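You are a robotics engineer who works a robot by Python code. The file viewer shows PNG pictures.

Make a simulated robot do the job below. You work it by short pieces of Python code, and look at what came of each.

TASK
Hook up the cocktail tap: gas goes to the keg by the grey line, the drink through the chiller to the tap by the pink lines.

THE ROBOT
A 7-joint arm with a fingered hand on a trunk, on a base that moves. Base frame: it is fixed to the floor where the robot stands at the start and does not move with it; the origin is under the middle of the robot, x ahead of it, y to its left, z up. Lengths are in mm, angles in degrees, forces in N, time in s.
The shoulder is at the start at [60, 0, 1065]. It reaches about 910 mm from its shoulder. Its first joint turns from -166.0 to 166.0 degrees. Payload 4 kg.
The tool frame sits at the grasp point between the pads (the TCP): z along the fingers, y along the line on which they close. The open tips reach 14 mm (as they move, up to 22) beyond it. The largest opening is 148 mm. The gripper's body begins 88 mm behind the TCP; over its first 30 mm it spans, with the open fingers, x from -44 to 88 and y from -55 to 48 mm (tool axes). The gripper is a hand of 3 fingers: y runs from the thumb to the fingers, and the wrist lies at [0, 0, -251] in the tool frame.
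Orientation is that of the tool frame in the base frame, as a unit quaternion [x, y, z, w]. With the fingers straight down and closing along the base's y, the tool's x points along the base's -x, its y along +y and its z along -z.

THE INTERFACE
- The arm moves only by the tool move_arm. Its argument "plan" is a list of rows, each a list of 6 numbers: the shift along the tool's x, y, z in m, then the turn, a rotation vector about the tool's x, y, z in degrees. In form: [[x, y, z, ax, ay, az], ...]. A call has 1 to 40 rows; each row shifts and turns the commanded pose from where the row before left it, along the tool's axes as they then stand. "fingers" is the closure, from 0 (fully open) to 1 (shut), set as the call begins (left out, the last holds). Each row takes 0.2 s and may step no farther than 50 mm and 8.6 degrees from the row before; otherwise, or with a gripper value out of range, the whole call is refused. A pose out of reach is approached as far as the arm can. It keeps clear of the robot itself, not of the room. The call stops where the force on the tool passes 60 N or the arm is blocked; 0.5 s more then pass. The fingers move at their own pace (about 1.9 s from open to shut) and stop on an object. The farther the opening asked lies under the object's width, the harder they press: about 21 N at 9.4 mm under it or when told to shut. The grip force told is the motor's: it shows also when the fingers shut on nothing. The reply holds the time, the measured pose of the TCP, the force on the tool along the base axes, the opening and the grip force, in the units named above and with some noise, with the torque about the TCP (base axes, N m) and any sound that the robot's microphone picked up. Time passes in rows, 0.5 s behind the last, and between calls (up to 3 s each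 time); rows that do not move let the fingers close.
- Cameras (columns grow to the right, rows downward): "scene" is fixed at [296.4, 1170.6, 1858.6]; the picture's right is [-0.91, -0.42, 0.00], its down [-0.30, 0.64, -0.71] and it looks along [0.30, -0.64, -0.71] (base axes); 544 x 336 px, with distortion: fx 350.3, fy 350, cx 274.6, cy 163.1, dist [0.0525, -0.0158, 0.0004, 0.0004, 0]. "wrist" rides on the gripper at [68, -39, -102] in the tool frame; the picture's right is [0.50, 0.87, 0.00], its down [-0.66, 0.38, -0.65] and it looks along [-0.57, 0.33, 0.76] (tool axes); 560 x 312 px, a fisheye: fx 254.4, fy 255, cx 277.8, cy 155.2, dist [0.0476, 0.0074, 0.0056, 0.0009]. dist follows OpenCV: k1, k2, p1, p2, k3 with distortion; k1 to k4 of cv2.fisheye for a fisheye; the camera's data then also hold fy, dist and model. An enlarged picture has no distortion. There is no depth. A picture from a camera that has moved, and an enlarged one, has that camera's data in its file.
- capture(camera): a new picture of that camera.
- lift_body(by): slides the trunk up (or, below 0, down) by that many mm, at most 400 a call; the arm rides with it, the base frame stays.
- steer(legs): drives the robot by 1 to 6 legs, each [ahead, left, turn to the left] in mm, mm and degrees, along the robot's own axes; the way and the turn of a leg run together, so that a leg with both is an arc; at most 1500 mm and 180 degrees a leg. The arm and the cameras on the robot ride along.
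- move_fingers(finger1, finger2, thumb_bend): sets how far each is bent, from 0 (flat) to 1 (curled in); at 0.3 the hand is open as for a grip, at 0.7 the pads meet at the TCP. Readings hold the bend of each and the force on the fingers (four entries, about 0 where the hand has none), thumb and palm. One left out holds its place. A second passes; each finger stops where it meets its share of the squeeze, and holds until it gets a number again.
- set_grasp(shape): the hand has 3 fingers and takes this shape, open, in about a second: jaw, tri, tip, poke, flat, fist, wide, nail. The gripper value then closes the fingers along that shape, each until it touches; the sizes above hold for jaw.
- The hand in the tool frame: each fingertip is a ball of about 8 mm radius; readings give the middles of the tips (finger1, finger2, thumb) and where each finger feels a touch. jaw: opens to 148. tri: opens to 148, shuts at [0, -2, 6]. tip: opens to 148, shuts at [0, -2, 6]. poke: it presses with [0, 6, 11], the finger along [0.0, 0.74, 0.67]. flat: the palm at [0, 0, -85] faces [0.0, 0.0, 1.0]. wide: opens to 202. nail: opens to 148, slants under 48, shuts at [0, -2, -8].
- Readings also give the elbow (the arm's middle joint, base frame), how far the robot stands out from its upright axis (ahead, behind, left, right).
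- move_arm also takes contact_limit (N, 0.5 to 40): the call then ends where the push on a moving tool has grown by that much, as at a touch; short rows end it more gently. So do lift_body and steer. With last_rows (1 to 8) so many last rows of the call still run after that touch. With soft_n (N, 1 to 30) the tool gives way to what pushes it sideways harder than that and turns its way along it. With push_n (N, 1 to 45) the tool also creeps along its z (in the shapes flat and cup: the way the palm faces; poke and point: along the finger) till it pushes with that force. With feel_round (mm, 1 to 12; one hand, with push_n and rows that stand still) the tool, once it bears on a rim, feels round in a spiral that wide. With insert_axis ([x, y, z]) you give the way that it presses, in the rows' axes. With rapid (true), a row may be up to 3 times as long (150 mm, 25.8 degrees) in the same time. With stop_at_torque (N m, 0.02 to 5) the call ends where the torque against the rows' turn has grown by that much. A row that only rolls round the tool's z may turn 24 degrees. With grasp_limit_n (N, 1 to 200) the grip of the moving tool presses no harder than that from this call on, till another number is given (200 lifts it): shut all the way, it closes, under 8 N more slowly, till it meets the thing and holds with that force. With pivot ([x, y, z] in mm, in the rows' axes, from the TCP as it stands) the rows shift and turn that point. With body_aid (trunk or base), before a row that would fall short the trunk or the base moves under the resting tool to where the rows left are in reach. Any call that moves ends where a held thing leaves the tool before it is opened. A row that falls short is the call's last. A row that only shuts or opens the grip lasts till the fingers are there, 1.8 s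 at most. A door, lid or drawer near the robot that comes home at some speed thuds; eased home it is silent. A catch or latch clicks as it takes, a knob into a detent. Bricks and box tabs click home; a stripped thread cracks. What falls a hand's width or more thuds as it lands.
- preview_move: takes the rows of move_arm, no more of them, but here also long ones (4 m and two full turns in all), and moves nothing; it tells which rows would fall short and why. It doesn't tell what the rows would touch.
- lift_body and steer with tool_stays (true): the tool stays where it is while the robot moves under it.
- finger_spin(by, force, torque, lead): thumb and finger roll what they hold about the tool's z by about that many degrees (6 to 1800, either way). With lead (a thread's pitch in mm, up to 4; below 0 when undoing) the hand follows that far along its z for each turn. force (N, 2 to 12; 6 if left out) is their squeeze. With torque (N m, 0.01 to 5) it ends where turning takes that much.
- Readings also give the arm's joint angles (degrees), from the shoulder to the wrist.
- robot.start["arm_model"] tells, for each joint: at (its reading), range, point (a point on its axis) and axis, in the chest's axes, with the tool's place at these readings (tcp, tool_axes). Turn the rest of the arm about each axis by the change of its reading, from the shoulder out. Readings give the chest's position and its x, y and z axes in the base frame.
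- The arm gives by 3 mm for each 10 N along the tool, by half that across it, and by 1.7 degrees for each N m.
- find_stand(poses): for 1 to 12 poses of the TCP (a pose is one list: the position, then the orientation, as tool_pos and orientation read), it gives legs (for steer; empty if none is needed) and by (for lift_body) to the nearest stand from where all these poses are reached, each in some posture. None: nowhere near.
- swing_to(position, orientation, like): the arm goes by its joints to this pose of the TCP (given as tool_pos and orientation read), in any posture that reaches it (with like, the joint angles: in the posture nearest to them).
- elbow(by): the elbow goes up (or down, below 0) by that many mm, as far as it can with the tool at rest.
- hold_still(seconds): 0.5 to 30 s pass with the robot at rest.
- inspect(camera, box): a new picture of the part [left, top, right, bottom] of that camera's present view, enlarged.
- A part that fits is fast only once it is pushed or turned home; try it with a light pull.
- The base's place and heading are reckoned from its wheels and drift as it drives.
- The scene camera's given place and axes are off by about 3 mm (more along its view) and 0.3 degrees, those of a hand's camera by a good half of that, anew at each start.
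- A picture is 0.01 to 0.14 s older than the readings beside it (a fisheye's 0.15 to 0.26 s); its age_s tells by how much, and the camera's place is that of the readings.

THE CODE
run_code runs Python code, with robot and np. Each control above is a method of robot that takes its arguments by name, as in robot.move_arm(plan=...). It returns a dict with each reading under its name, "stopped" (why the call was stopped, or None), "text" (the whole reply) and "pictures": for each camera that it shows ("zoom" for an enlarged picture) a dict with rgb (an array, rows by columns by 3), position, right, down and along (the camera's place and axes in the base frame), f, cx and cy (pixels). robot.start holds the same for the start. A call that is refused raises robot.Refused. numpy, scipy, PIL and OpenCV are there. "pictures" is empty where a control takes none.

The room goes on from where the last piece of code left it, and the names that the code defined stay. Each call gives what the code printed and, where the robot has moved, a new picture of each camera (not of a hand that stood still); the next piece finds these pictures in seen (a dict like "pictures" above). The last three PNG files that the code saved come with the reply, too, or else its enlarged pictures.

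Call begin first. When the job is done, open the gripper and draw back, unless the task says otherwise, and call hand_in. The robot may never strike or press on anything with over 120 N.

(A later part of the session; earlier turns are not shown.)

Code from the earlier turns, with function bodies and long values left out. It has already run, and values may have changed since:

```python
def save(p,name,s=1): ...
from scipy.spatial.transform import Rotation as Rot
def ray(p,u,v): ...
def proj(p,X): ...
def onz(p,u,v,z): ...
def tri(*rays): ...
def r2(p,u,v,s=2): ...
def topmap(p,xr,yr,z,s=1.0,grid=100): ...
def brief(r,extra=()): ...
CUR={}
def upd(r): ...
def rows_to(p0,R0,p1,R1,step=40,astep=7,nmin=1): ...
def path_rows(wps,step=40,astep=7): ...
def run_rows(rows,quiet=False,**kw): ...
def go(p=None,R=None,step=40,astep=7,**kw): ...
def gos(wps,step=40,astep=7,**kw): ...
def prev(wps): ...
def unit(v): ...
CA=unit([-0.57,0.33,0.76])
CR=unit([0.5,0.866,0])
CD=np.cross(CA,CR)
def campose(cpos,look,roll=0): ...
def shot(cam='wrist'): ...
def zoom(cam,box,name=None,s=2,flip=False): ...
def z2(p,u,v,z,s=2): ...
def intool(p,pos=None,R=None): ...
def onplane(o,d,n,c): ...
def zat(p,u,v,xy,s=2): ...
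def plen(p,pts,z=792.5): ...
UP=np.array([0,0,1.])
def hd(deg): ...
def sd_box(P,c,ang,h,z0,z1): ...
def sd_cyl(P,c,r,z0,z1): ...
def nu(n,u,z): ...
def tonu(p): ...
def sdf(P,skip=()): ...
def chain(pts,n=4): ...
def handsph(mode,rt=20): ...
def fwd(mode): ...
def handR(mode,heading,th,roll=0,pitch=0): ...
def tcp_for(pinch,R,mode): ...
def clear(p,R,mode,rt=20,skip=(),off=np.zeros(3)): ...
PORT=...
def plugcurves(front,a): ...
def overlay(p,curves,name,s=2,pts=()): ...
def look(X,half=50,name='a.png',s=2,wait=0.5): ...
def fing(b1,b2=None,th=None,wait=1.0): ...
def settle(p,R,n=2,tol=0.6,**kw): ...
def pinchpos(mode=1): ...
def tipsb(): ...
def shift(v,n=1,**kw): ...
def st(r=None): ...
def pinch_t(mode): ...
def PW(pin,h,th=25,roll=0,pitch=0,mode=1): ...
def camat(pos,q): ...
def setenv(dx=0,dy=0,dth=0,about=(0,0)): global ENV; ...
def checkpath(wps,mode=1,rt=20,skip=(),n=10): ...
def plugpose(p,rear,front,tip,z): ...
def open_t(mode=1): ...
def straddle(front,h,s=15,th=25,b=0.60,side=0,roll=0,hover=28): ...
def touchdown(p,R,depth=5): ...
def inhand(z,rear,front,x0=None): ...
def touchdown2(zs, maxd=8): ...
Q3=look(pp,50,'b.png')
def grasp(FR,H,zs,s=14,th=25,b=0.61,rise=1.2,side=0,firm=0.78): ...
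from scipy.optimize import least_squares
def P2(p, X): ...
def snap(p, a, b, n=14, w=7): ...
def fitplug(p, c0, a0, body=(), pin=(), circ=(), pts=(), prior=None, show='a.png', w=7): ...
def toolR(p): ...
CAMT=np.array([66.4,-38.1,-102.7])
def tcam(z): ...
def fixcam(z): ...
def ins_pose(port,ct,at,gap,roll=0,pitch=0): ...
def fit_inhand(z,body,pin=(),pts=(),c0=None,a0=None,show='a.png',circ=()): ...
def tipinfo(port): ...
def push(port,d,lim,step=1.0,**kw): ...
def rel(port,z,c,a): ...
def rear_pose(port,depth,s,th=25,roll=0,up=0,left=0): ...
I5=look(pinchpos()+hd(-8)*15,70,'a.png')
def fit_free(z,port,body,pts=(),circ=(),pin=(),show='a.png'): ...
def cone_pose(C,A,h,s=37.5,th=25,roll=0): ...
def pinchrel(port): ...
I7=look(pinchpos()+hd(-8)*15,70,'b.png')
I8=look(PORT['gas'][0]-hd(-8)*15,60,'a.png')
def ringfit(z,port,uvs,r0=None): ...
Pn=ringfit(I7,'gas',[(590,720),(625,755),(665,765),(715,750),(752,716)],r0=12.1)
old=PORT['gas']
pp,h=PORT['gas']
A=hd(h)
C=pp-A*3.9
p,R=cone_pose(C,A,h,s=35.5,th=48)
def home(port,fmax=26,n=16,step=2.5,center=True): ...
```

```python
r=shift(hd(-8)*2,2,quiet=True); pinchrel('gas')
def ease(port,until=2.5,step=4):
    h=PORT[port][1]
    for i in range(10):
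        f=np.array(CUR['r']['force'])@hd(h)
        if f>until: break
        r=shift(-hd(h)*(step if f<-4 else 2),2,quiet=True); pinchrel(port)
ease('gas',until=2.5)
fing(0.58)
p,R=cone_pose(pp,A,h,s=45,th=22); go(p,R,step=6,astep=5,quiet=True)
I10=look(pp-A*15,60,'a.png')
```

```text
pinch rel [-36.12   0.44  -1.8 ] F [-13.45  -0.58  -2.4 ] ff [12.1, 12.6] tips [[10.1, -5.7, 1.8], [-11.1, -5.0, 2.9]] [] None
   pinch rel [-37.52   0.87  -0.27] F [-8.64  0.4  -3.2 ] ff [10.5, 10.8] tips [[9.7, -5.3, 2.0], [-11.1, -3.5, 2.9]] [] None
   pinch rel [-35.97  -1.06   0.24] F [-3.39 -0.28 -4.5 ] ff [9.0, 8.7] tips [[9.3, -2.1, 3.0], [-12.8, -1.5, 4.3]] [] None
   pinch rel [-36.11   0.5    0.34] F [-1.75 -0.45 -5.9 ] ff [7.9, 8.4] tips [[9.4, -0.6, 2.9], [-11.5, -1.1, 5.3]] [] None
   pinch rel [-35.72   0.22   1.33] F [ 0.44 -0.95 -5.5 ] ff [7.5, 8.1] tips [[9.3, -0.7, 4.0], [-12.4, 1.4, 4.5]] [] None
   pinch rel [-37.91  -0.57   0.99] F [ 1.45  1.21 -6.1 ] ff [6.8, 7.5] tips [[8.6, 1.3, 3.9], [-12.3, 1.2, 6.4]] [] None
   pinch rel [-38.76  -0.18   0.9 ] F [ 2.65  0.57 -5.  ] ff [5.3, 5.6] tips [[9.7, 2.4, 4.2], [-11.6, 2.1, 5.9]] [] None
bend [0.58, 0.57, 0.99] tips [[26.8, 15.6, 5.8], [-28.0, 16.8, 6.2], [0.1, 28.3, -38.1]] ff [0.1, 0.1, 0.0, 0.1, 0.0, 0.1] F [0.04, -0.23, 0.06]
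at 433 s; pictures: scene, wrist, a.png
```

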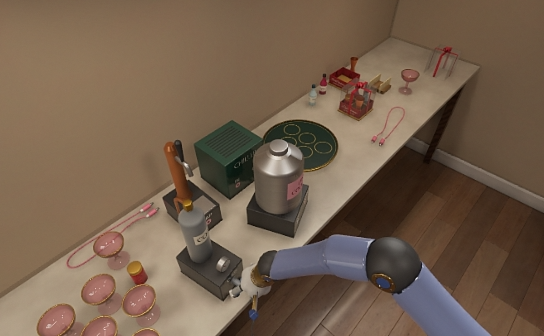

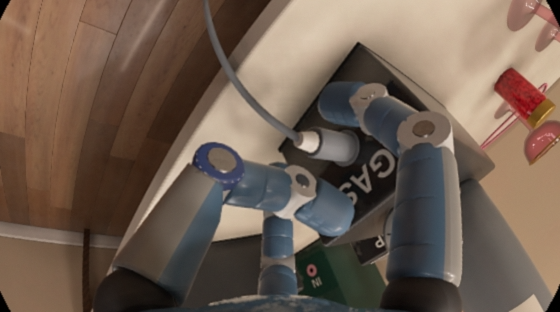

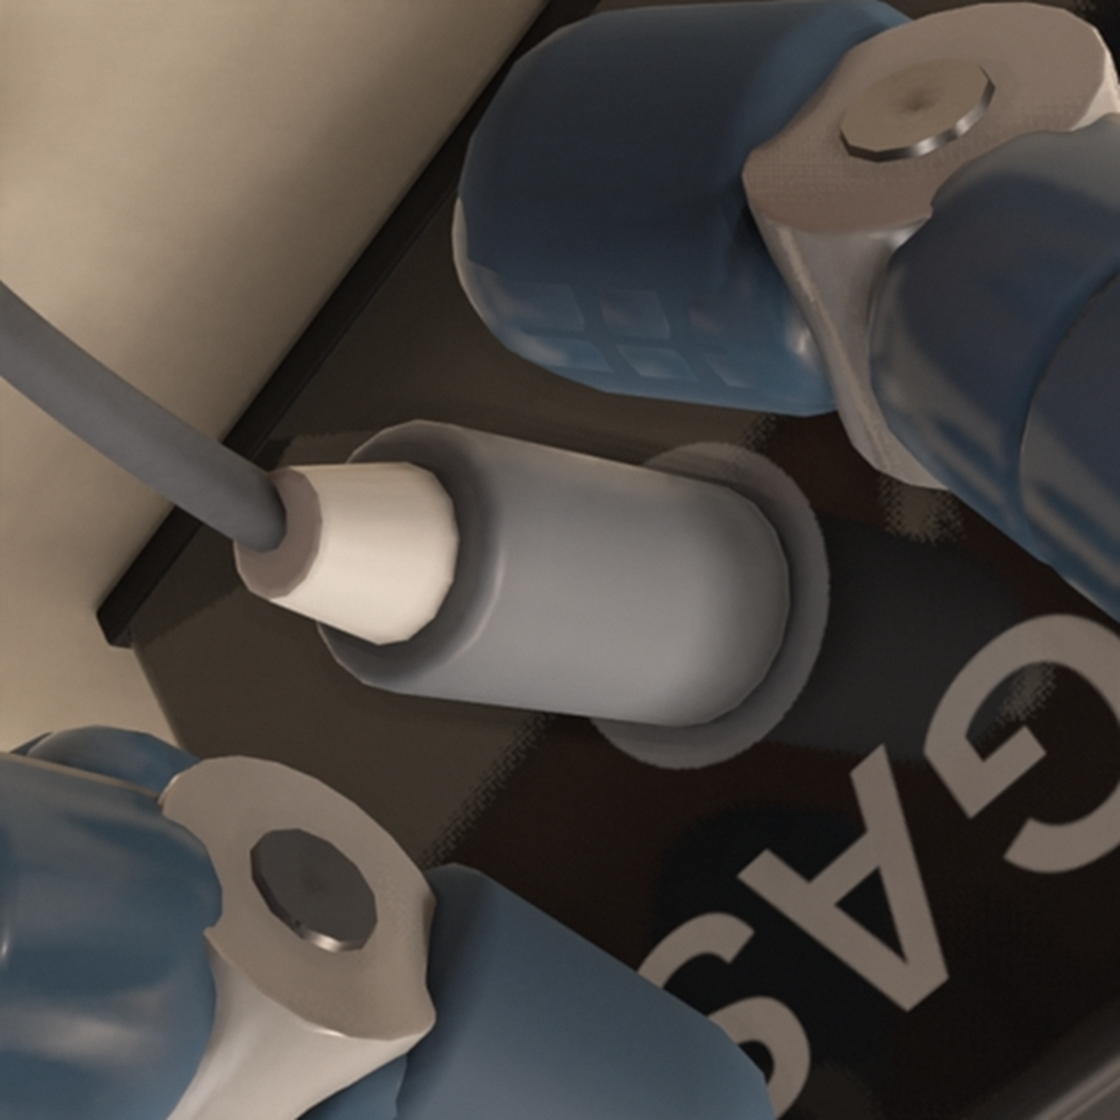

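```python
fing(0.45,wait=0.5)
wp=[PW(pp-A*60+[0,0,70],h),PW(nu(220,780,890),-40),PW(nu(200,740,860),-100,pitch=-20)]
checkpath(wp,rt=55);rr=prev(wp)
r=gos(wp,step=25,astep=7)
r=upd(robot.lift_body(by=-400)); r=upd(robot.lift_body(by=-90)); brief(r,['trunk travel left (down, up)','elbow'])
wp=[PW(nu(225,790,200),-133,pitch=-85)];rr=prev(wp)
if 'every row' in rr['text']: r=gos(wp,step=25,astep=7)
Wh=shot(); save(Wh,'a.png',2); print(proj(Wh,nu(270,905,190)))
```

```text
bend [0.45, 0.45, 1.0] tips [[46.9, 27.7, 5.9], [-47.2, 27.0, 6.1], [0.1, 28.3, -38.1]] ff [0.0, 0.0, 0.0, 0.0, 0.0, 0.0] F [-0.04, 0.35, -0.36]
clearance [(19.9, 'gasbase', 'f2'), (49.9, 'gauge', 'f1'), (85.3, 'table', 'f1')]
every row is in reach
fingertips at the last pose, as now bent (base frame): [[459.0, 614.0, 866.0], [367.0, 631.0, 866.0], [414.0, 625.0, 910.0]]
t 439.0 pos [416.7, 650.0, 870.0] q [0.995, -0.088, -0.005, 0.043] F [-0.5, -0.3, -0.4] T [0.03, 0.0, 0.03] open 49.7 gf 0.0 stop None joint angles:[-9.2, 40.3, -18.2, 98.0, 9.8, 42.6, 70.7]
t 446.2 pos [417.4, 650.0, 380.4] q [0.995, -0.087, -0.004, 0.045] F [-0.1, 0.1, 0.0] T [0.0, 0.02, 0.0] open 49.7 gf 0.0 stop None trunk travel left (down, up):[-37.0, 553.0] elbow:[207.6, 804.9, 837.9]
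every row is in reach
fingertips at the last pose, as now bent (base frame): [[480.0, 641.0, 182.0], [412.0, 705.0, 182.0], [420.0, 644.0, 203.0]]
t 448.9 pos [451.1, 679.1, 208.4] q [0.806, -0.318, 0.182, -0.465] F [-0.3, 1.0, -0.9] T [-0.03, -0.02, -0.02] open 49.7 gf 0.1 stop None joint angles:[43.8, 82.1, 22.3, 83.2, 54.1, 46.2, 29.2]
[225.2   41.72]
at 449 s; pictures: scene, wrist, a.png
```

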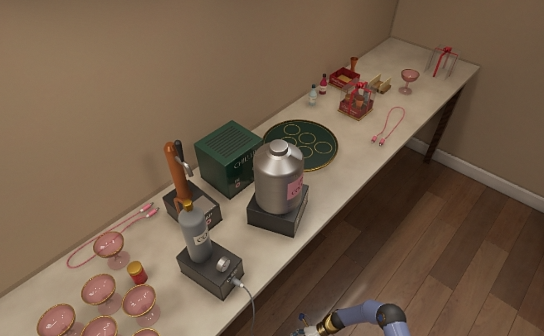

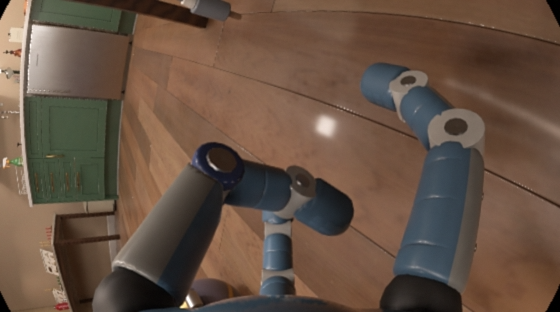

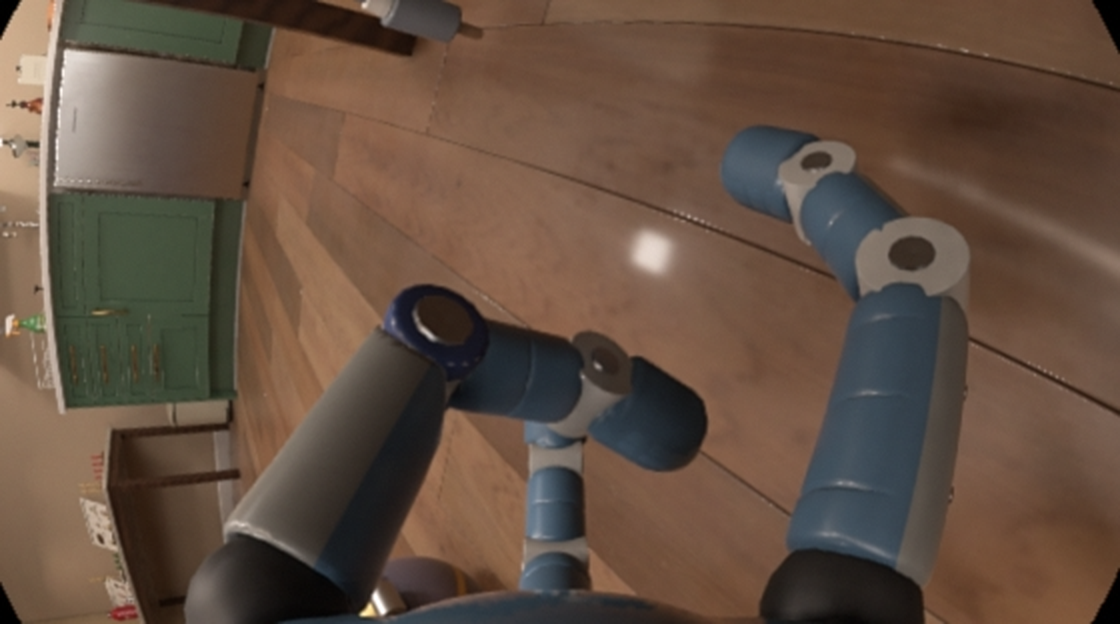

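```python
o,d=r2(Wh,425,17); 
e=np.arccos(r2(Wh,388,12)[1]@r2(Wh,458,25)[1]); X=o+d*(30/e); print(30/e,tonu(X))
Rr=handR(1,-133,25,0,-88); out=hd(-133)
r=go(tcp_for(X+out*70,Rr,1),Rr,step=15)
B1=look(X,55,wait=2)
```

```text
231.40000985532026 [294.81 905.31 209.72]
t 450.8 pos [505.4, 716.7, 217.8] q [0.793, -0.311, 0.19, -0.488] F [0.4, -0.2, 0.1] T [-0.02, -0.03, 0.0] open 49.7 gf 0.2 stop None joint angles:[38.5, 84.6, 25.9, 78.5, 56.3, 45.3, 31.6]
at 453 s; pictures: scene, wrist, a.png
```

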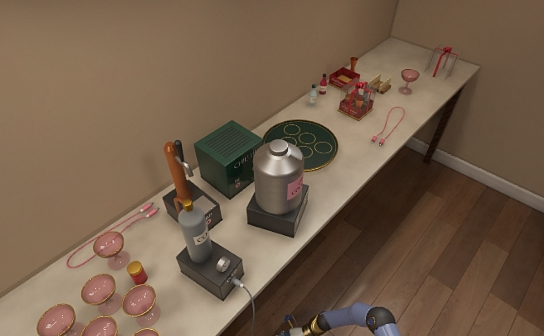

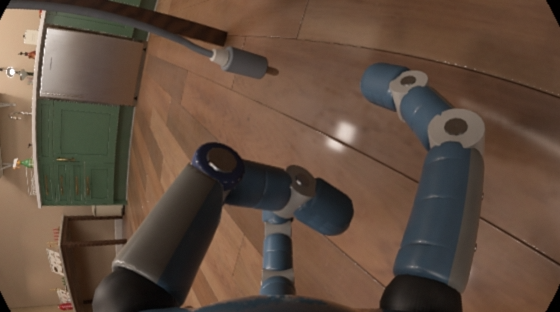

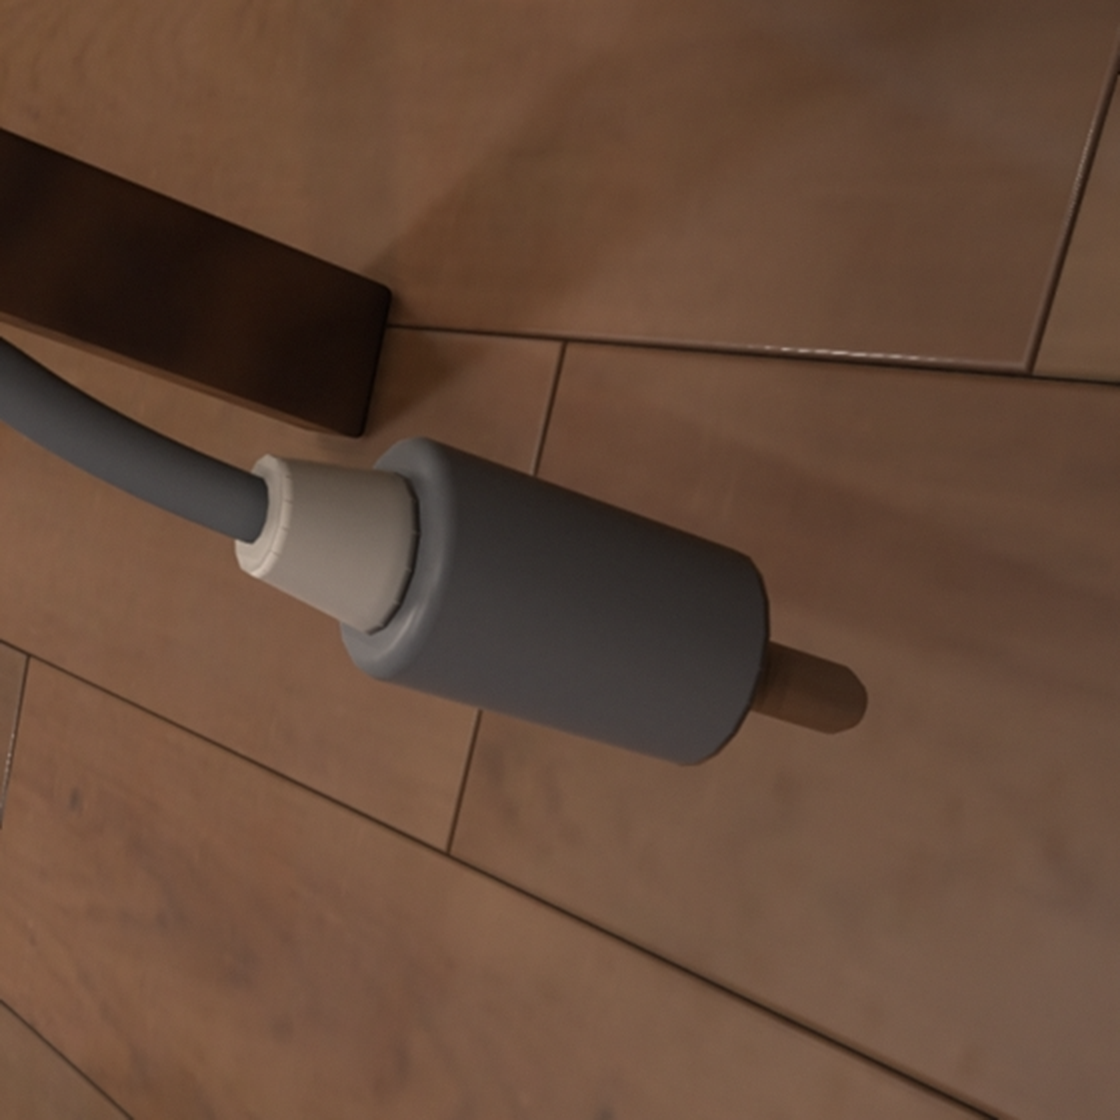

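```python
C,A=fitplug(fixcam(B1),X+[0,0,-15],[0,0,-1],body=[((440,444),(740,554)),((385,681),(675,763))],pin=[((778,644),(838,665)),((762,712),(825,731))],pts=[(-40,(262,515)),(15,(855,703))],circ=[(0,9,[(769,615),(745,715),(715,752)])])
def R_for(A,out,th=25):
    f=fwd(1);z=np.array([0,0,1.]);t=np.radians(th); at_=f*np.cos(t)+z*np.sin(t); ut=f*np.sin(t)-z*np.cos(t)
    u=unit(out-A*(out@A)); return Rot.from_matrix(np.c_[A,np.cross(u,A),u]@np.c_[at_,np.cross(ut,at_),ut].T),u
R,u=R_for(A,out,28)
fing(0.58,wait=0.5)
p=C-A*17-R.apply([0,9,7.0])
go(p+u*25,R,step=10); settle(p+u*25,R,n=1)
B2=look(C-A*15,55,'b.png',wait=1)
```

```text
fit rms 0.40 front [558.45 776.74 193.88] axis [ -0.69  -2.86 -99.96]
bend [0.57, 0.57, 1.0] tips [[27.5, 16.2, 6.8], [-27.9, 16.0, 6.3], [0.1, 28.3, -38.1]] ff [0.0, 0.1, 0.1, 0.1, 0.0, 0.0] F [-0.2, -0.13, 0.23]
t 456.0 pos [540.6, 758.3, 223.8] q [0.804, -0.316, 0.193, -0.466] F [0.3, -0.1, 0.4] T [0.01, -0.01, 0.01] open 38.5 gf 0.0 stop None joint angles:[33.7, 83.7, 29.1, 80.0, 59.8, 37.4, 31.5]
at 458 s; pictures: scene, wrist, a.png, b.png
```

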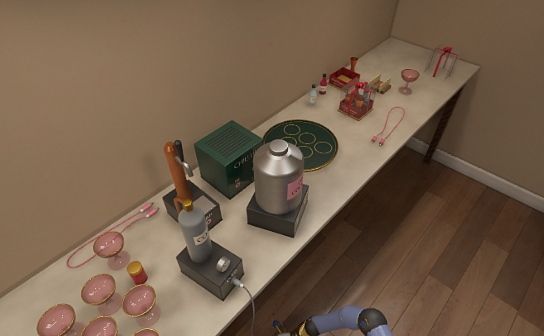

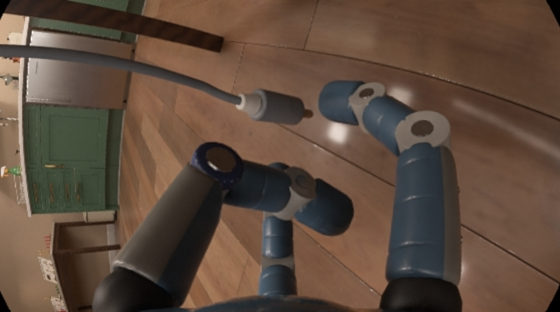

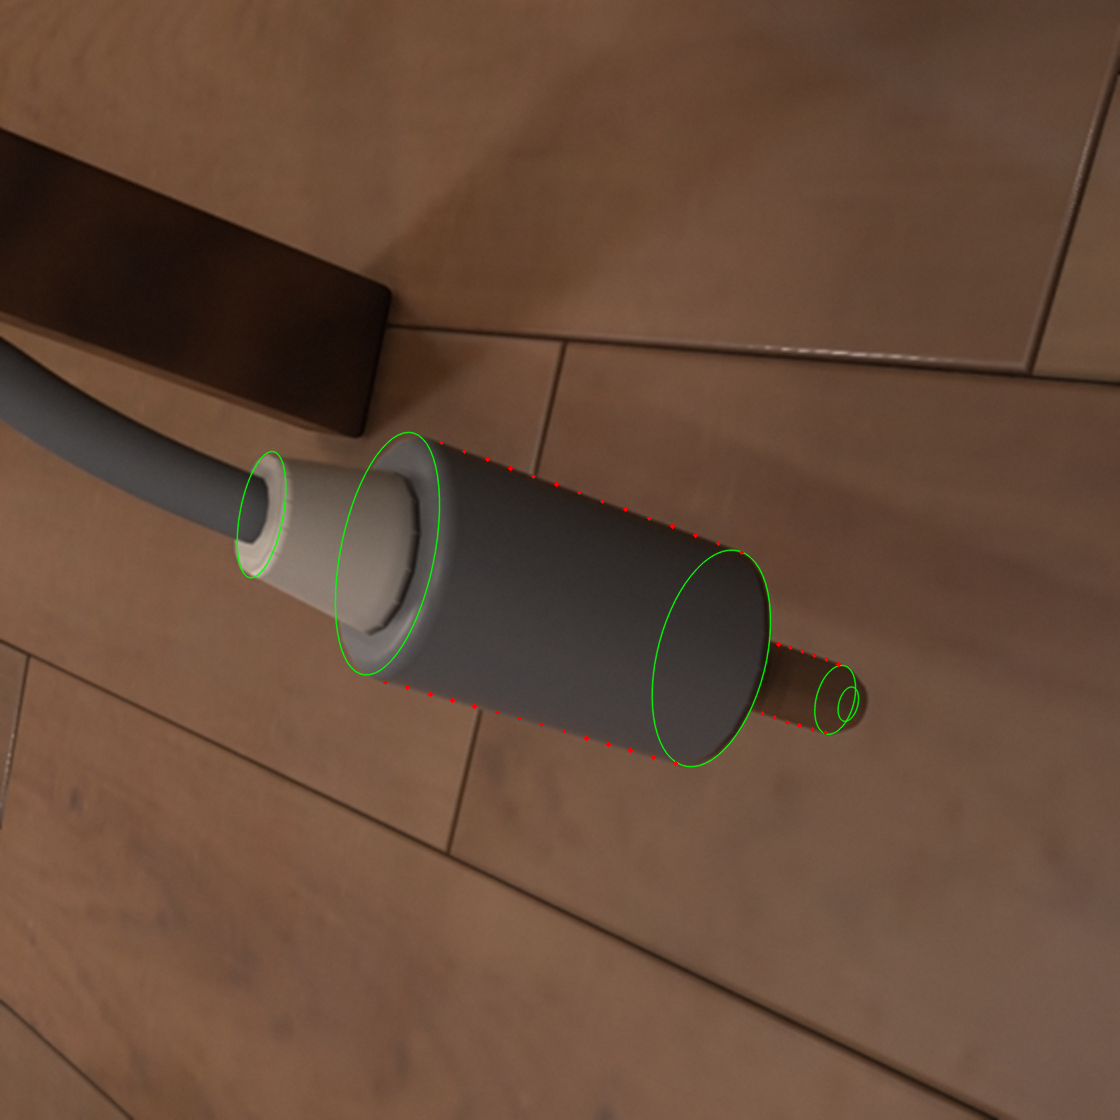

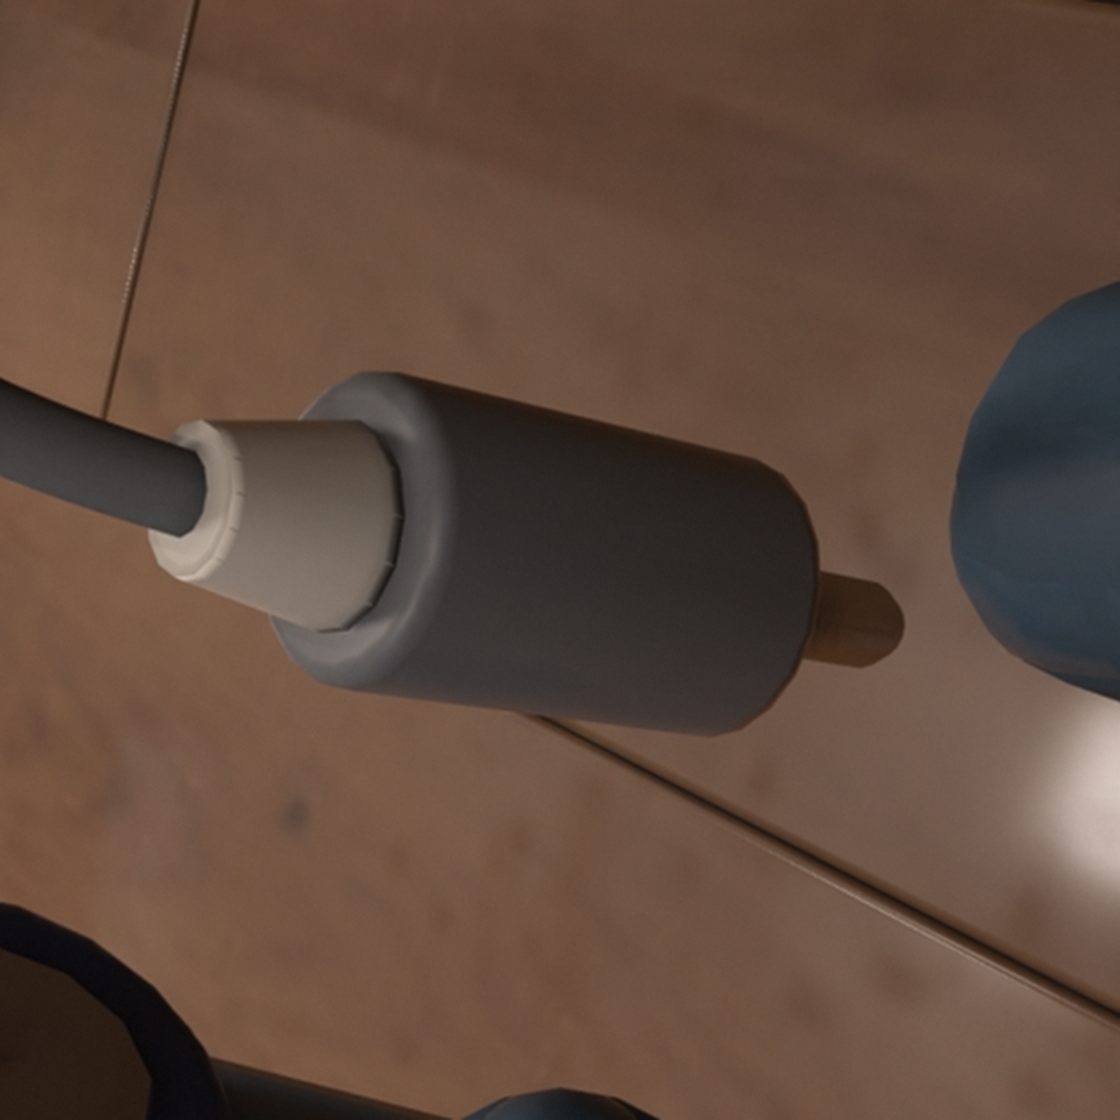

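```python
C2,A2=fitplug(fixcam(B2),C,A,body=[((415,376),(750,457)),((350,690),(700,734))],pin=[((825,573),(868,581)),((812,659),(855,666))],pts=[(-40,(195,500)),(15,(890,626))],circ=[(0,9,[(818,550),(800,662),(750,720)])],show=None)
C=(C+2*C2)/3;A=unit(A+2*A2)
R,u=R_for(A,out,28); p=C-A*16-R.apply([0,9,7.0])
go(p,R,step=6,quiet=True); settle(p,R,n=2)
robot.move_fingers(finger1=0.62,finger2=0.62)
robot.move_fingers(finger1=0.71,finger2=0.71); st()
robot.move_fingers(finger1=0.78,finger2=0.78); st()
B3=look(pinchpos(),55,'a.png')
```

```text
fit rms 0.69 front [558.21 776.53 194.37] axis [   0.07   -0.35 -100.  ]
pos [557.8, 775.6, 221.0] bend [0.65, 0.64, 1.0] tips [[14.2, 5.4, 7.7], [-15.0, 6.4, 8.2], [0.1, 28.3, -38.1]] ff [5.5, 5.5, 0.0, 0.0, 0.0, 0.0] touch [[7.9, 5.2, 8.7], [-9.9, 5.9, 8.8], None] F [0.12, 0.14, -0.14] T [0.01, 0.0, -0.02]
pos [557.8, 775.6, 221.0] bend [0.66, 0.65, 1.0] tips [[12.9, 4.2, 8.4], [-15.5, 3.8, 8.8], [0.1, 28.3, -38.1]] ff [7.5, 7.5, 0.1, 0.0, 0.0, 0.1] touch [[8.3, 3.1, 7.5], [-10.2, 3.8, 7.8], None] F [0.01, -0.07, -0.04] T [0.0, 0.01, 0.0]
at 466 s; pictures: scene, wrist, a.png
```

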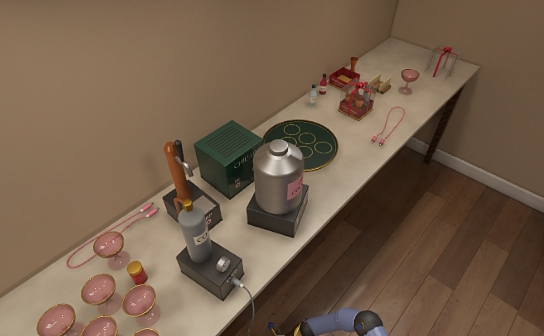

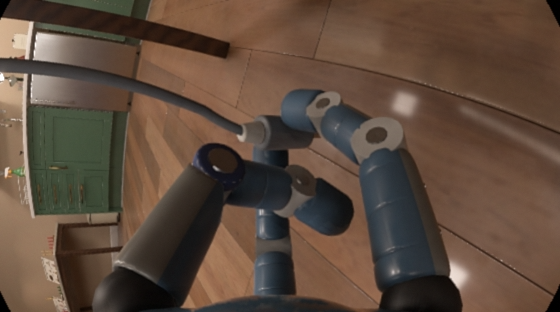

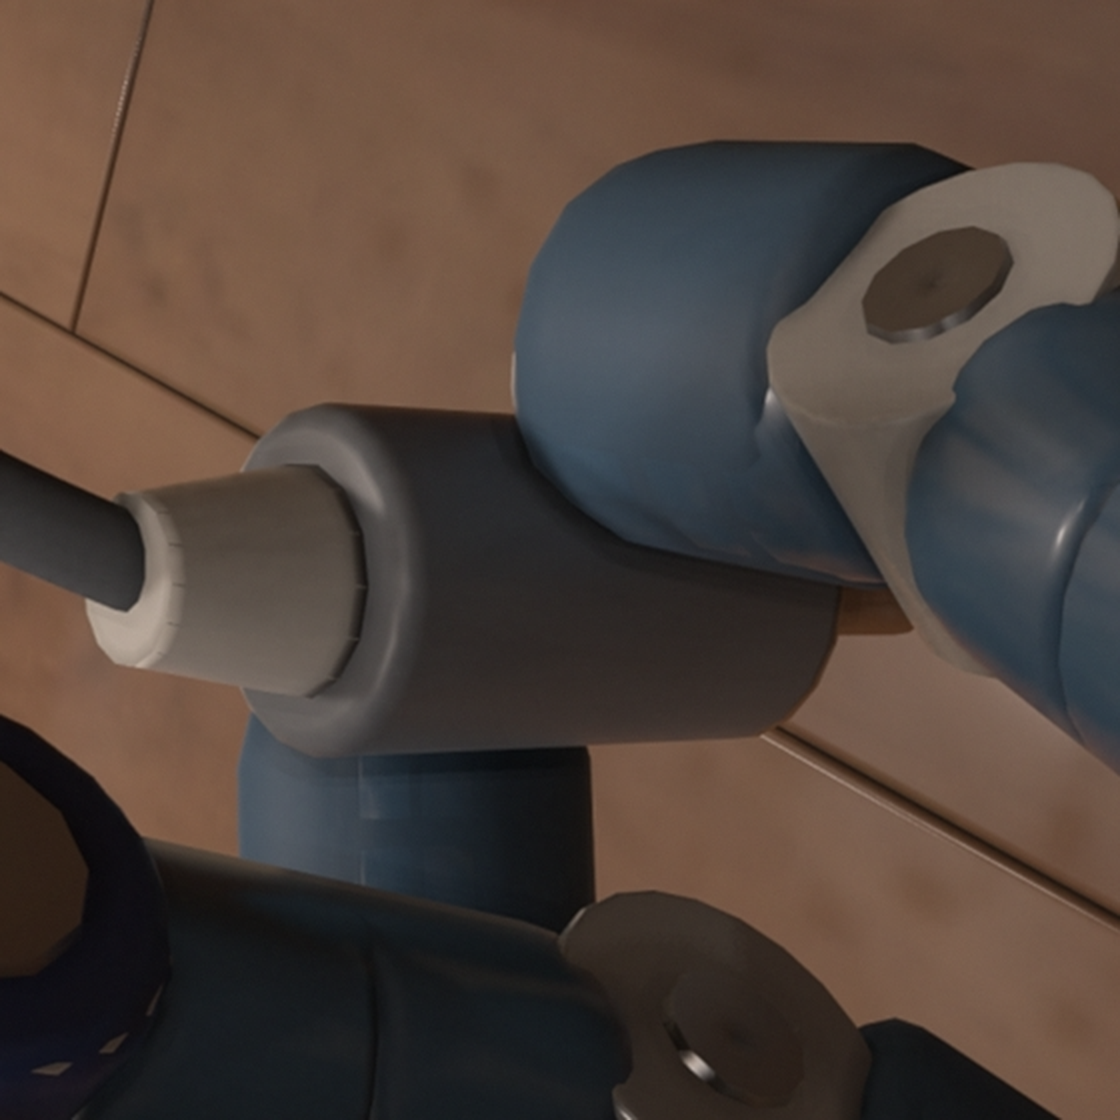

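```python
ct,at=fit_inhand(B3,body=[((350,405),(510,415)),((340,756),(755,736))],pin=[((840,634),(895,633))],pts=[(-40,(135,580))],circ=[(0,9,[(836,635),(810,690)])],show=None)
wp=[PW(nu(250,860,290),-125,pitch=-60),PW(nu(170,780,390),-90,pitch=-10)];rr=prev(wp)
assert 'every row' in rr['text']
r=gos(wp,step=30,astep=7)
r=upd(robot.lift_body(by=400)); brief(r)
if not r['stopped']:
    r=upd(robot.lift_body(by=90))
    wp=[PW(nu(200,680,880),-30),ins_pose('kgas',ct,at,70),ins_pose('kgas',ct,at,14)];checkpath(wp);rr=prev(wp)
    assert 'every row' in rr['text']
    r=gos(wp,step=25,astep=7); st()
    I1=look(pinchpos()+hd(5)*2,65)
```

```text
fit rms 10.14 front [-4.21 18.09 15.47] axis [-4.63 89.86 43.64]
yaw -2.7 theta 25.9 axis - tips [-2.17 -0.1  -0.02] s 15.8 tips yaw -0.4
every row is in reach
fingertips at the last pose, as now bent (base frame): [[413.0, 692.0, 392.0], [385.0, 691.0, 391.0], [401.0, 680.0, 443.0]]
t 469.1 pos [399.6, 698.4, 399.3] q [0.992, 0.001, 0.002, 0.129] F [0.2, -0.1, -0.1] T [0.03, -0.04, 0.01] open 38.9 gf 6.9 stop None joint angles:[-25.4, 34.1, -24.9, 109.1, -1.4, 35.8, 78.4]
t 474.6 pos [400.2, 697.7, 798.0] q [0.991, -0.001, -0.001, 0.13] F [0.7, 0.5, -0.4] T [0.03, 0.0, -0.01] open 38.9 gf 7.3 stop None
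clearance [(125.7, 'table', 'f1'), (46.0, 'table', 'f2'), (27.5, 'kegbase', 'f2')]
every row is in reach
fingertips at the last pose, as now bent (base frame): [[491.0, 481.0, 831.0], [496.0, 454.0, 832.0], [495.0, 470.0, 884.0]]
t 480.3 pos [487.8, 467.3, 838.3] q [0.635, 0.739, 0.161, 0.154] F [0.0, -0.1, -0.6] T [-0.01, -0.01, 0.0] open 38.9 gf 6.7 stop None joint angles:[50.8, 65.3, 44.1, 74.4, -31.4, 36.0, -36.6]
pos [487.8, 467.6, 838.4] bend [0.67, 0.65, 1.0] tips [[12.9, 4.2, 8.4], [-15.5, 3.8, 8.8], [0.1, 28.3, -38.1]] ff [7.4, 7.3, 0.0, 0.0, 0.0, 0.0] touch [[7.5, 3.3, 7.7], [-10.4, 2.9, 8.3], None] F [0.0, 0.36, -0.29] T [0.01, -0.04, 0.0]
at 481 s; pictures: scene, wrist, a.png
```

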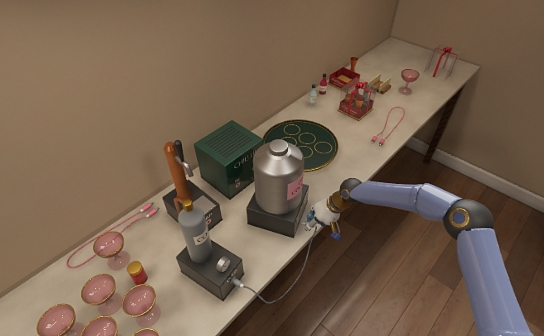

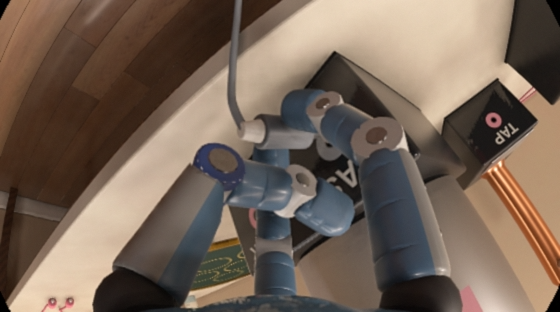

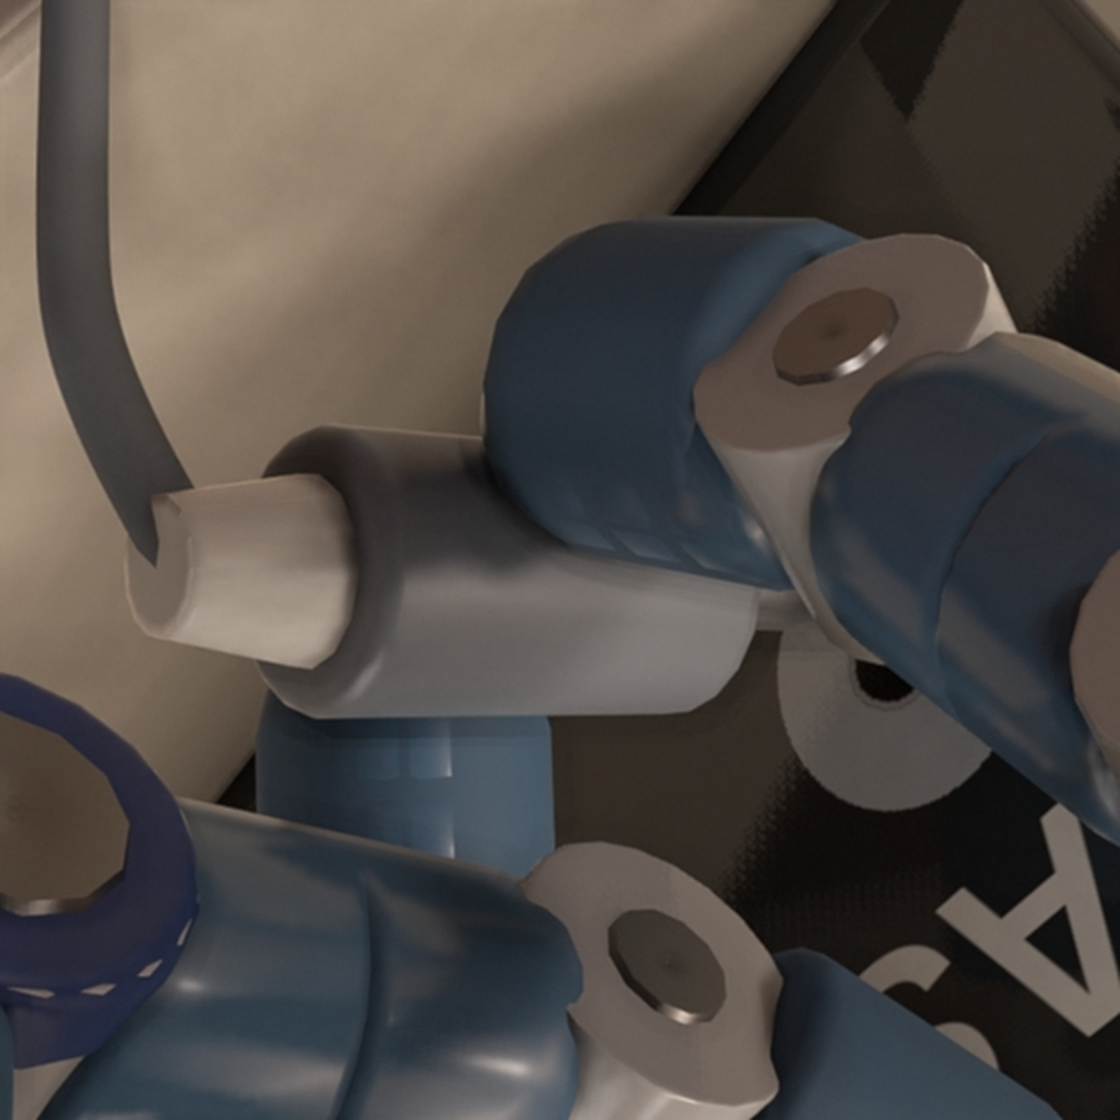

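```python
def init_inhand(z,cone,front):
    t=tcam(z); x0=np.array(CUR['r']['fingertips'])[:2,0].mean()
    P=[onplane(*r2(t,*uv),[1,0,0],x0) for uv in (cone,front)]; a=unit(P[1]-P[0]); return P[0]+a*40,a
def hole_now(z,port,uv):
    P,h=PORT[port]; t=dict(z); t['position']=z['tp']+z['tR'].apply(CAMT)
    for k,v in (('right',CR),('down',CD),('along',CA)): t[k]=z['tR'].apply(v)
    X=onplane(*r2(t,*uv),hd(h),P@hd(h)); print('hole seen off by (in,left,up)',(X-P)@np.c_[hd(h),np.cross(UP,hd(h)),UP]); return X
c0,a0=init_inhand(I1,(160,567),(700,580))
ct,at=fit_inhand(I1,body=[((345,427),(478,436)),((325,717),(690,713))],pin=[((760,630),(800,630))],pts=[(-40,(160,567))],circ=[(0,9,[(755,630),(735,680)])],c0=c0,a0=a0)
X=hole_now(I1,'kgas',(886,675))
```

```text
fit rms 0.54 front [-0.15 17.67 15.34] axis [10.05 88.71 45.05]
yaw 5.8 theta 26.9 axis - tips [-0.38  0.12 -0.15] s 15.3 tips yaw -0.4
hole seen off by (in,left,up) [ 0.   -1.23  2.27]
at 481 s; pictures: a.png
```

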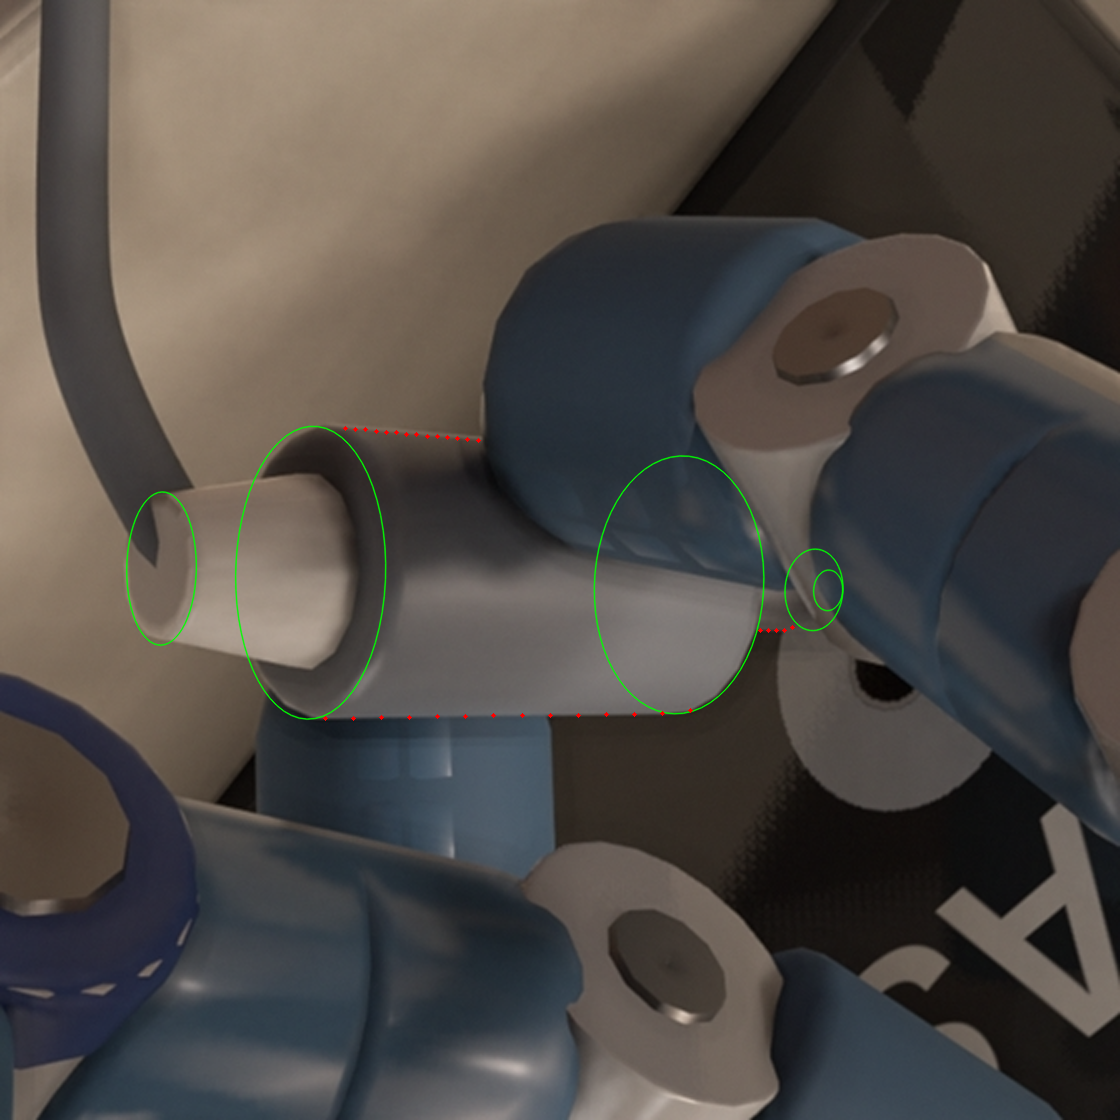

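```python
def aim(port,X,gap=4,roll=0,pitch=0):
    old=PORT[port];PORT[port]=(X,old[1]); pr=ins_pose(port,ct,at,gap,roll,pitch); PORT[port]=old; return pr
p,R=aim('kgas',X); go(p,R,step=5,astep=3,quiet=True); upd(robot.hold_still(seconds=0.5)); tipinfo('kgas')
push('kgas',13,3.5)
I2=look(pinchpos()+hd(5)*5,65,'a.png')
```

```text
tip (in,left,up) [-4.93 -1.37  1.24] force [ 0.09 -0.1  -0.52] ff [7.4, 7.2] tips [[12.9, 4.2, 8.4], [-15.5, 3.8, 8.8]]
push stopped in row 13: the force on the tool changed by as much  [-3.3, 0.1, -1.0]
   tip (in,left,up) [ 5.58 -1.73  1.13] force [-2.27 -0.33 -0.35] ff [7.9, 8.0] tips [[13.4, 0.8, 7.0], [-14.6, 3.7, 9.4]]
at 487 s; pictures: scene, wrist, a.png
```

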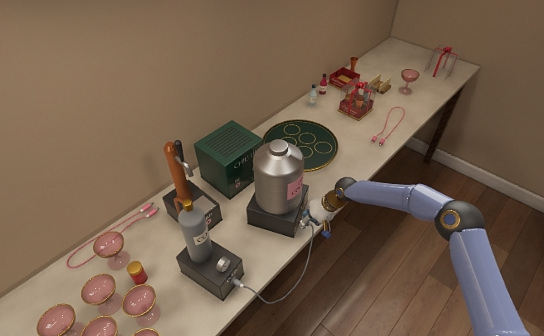

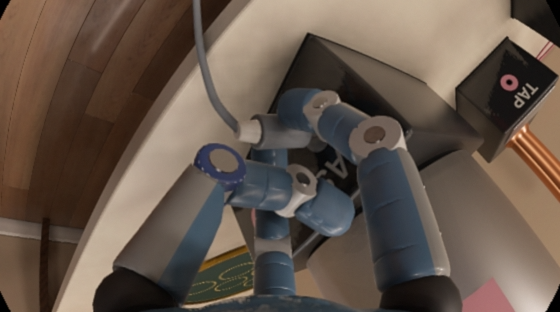

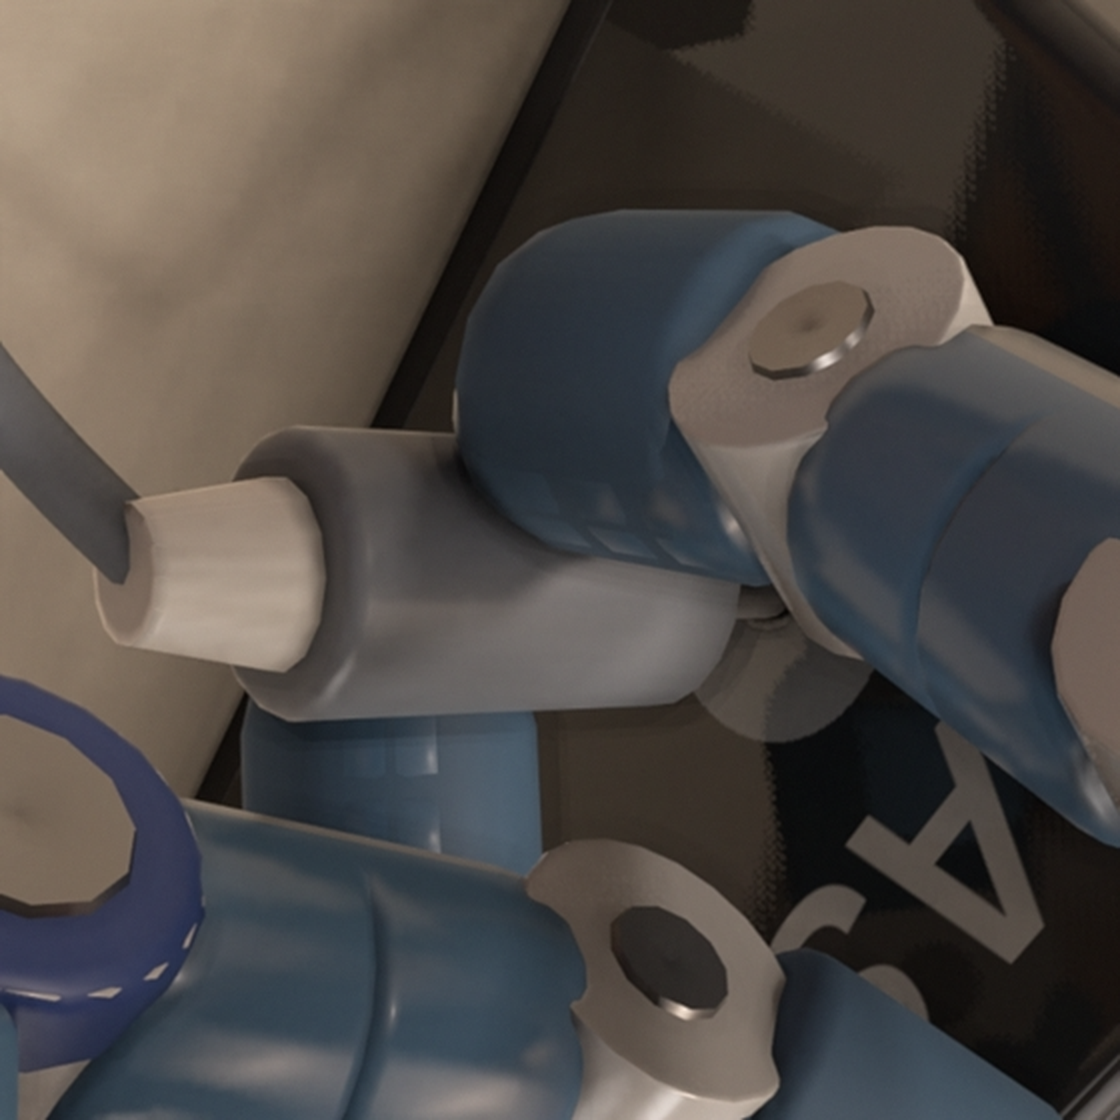

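```python
for i in range(4):
    r=shift(hd(5.5)*2.2+np.cross(UP,hd(5.5))*0.3,2,quiet=True); pinchrel('kgas')
    if -np.array(r['force'])@hd(5.5)>7.5: break
r=shift(-hd(5.5)*2,1,quiet=True)
r=upd(robot.move_fingers(finger1=0.60,finger2=0.60)); print([l for l in r['text'].split('\n') if 'heard' in l])
p,R=rear_pose('kgas',6,42,up=3,left=0,th=28)
go(p,R,step=8,astep=4)
I5=look(pinchpos()+hd(5)*20,65,'a.png')
```

```text
pinch rel [-26.97   0.09  -0.35] F [-4.36 -0.38  0.3 ] ff [7.9, 8.0] tips [[13.4, 0.8, 7.0], [-14.5, 2.5, 9.3]] [] None
   pinch rel [-24.54  -0.77  -0.9 ] F [-4.41  0.12 -0.4 ] ff [8.0, 8.2] tips [[13.4, 0.6, 7.6], [-16.2, 2.3, 8.7]] [] None
   pinch rel [-22.83   0.08  -0.35] F [-3.95 -0.32 -0.1 ] ff [8.1, 8.5] tips [[13.4, 0.6, 7.6], [-16.6, 0.7, 8.0]] [] None
   pinch rel [-21.06   0.72   1.45] F [-6.58 -0.47  0.1 ] ff [8.0, 8.5] tips [[13.4, 0.6, 7.6], [-16.6, 0.7, 8.0]] [] None
[]
t 493.4 pos [477.9, 465.5, 837.2] q [0.654, 0.716, 0.178, 0.164] F [-0.8, -0.5, 0.5] T [0.0, -0.02, -0.01] open 37.2 gf 0.0 stop None joint angles:[53.4, 64.4, 44.2, 78.1, -29.5, 32.2, -35.5]
at 494 s; pictures: scene, wrist, a.png
```

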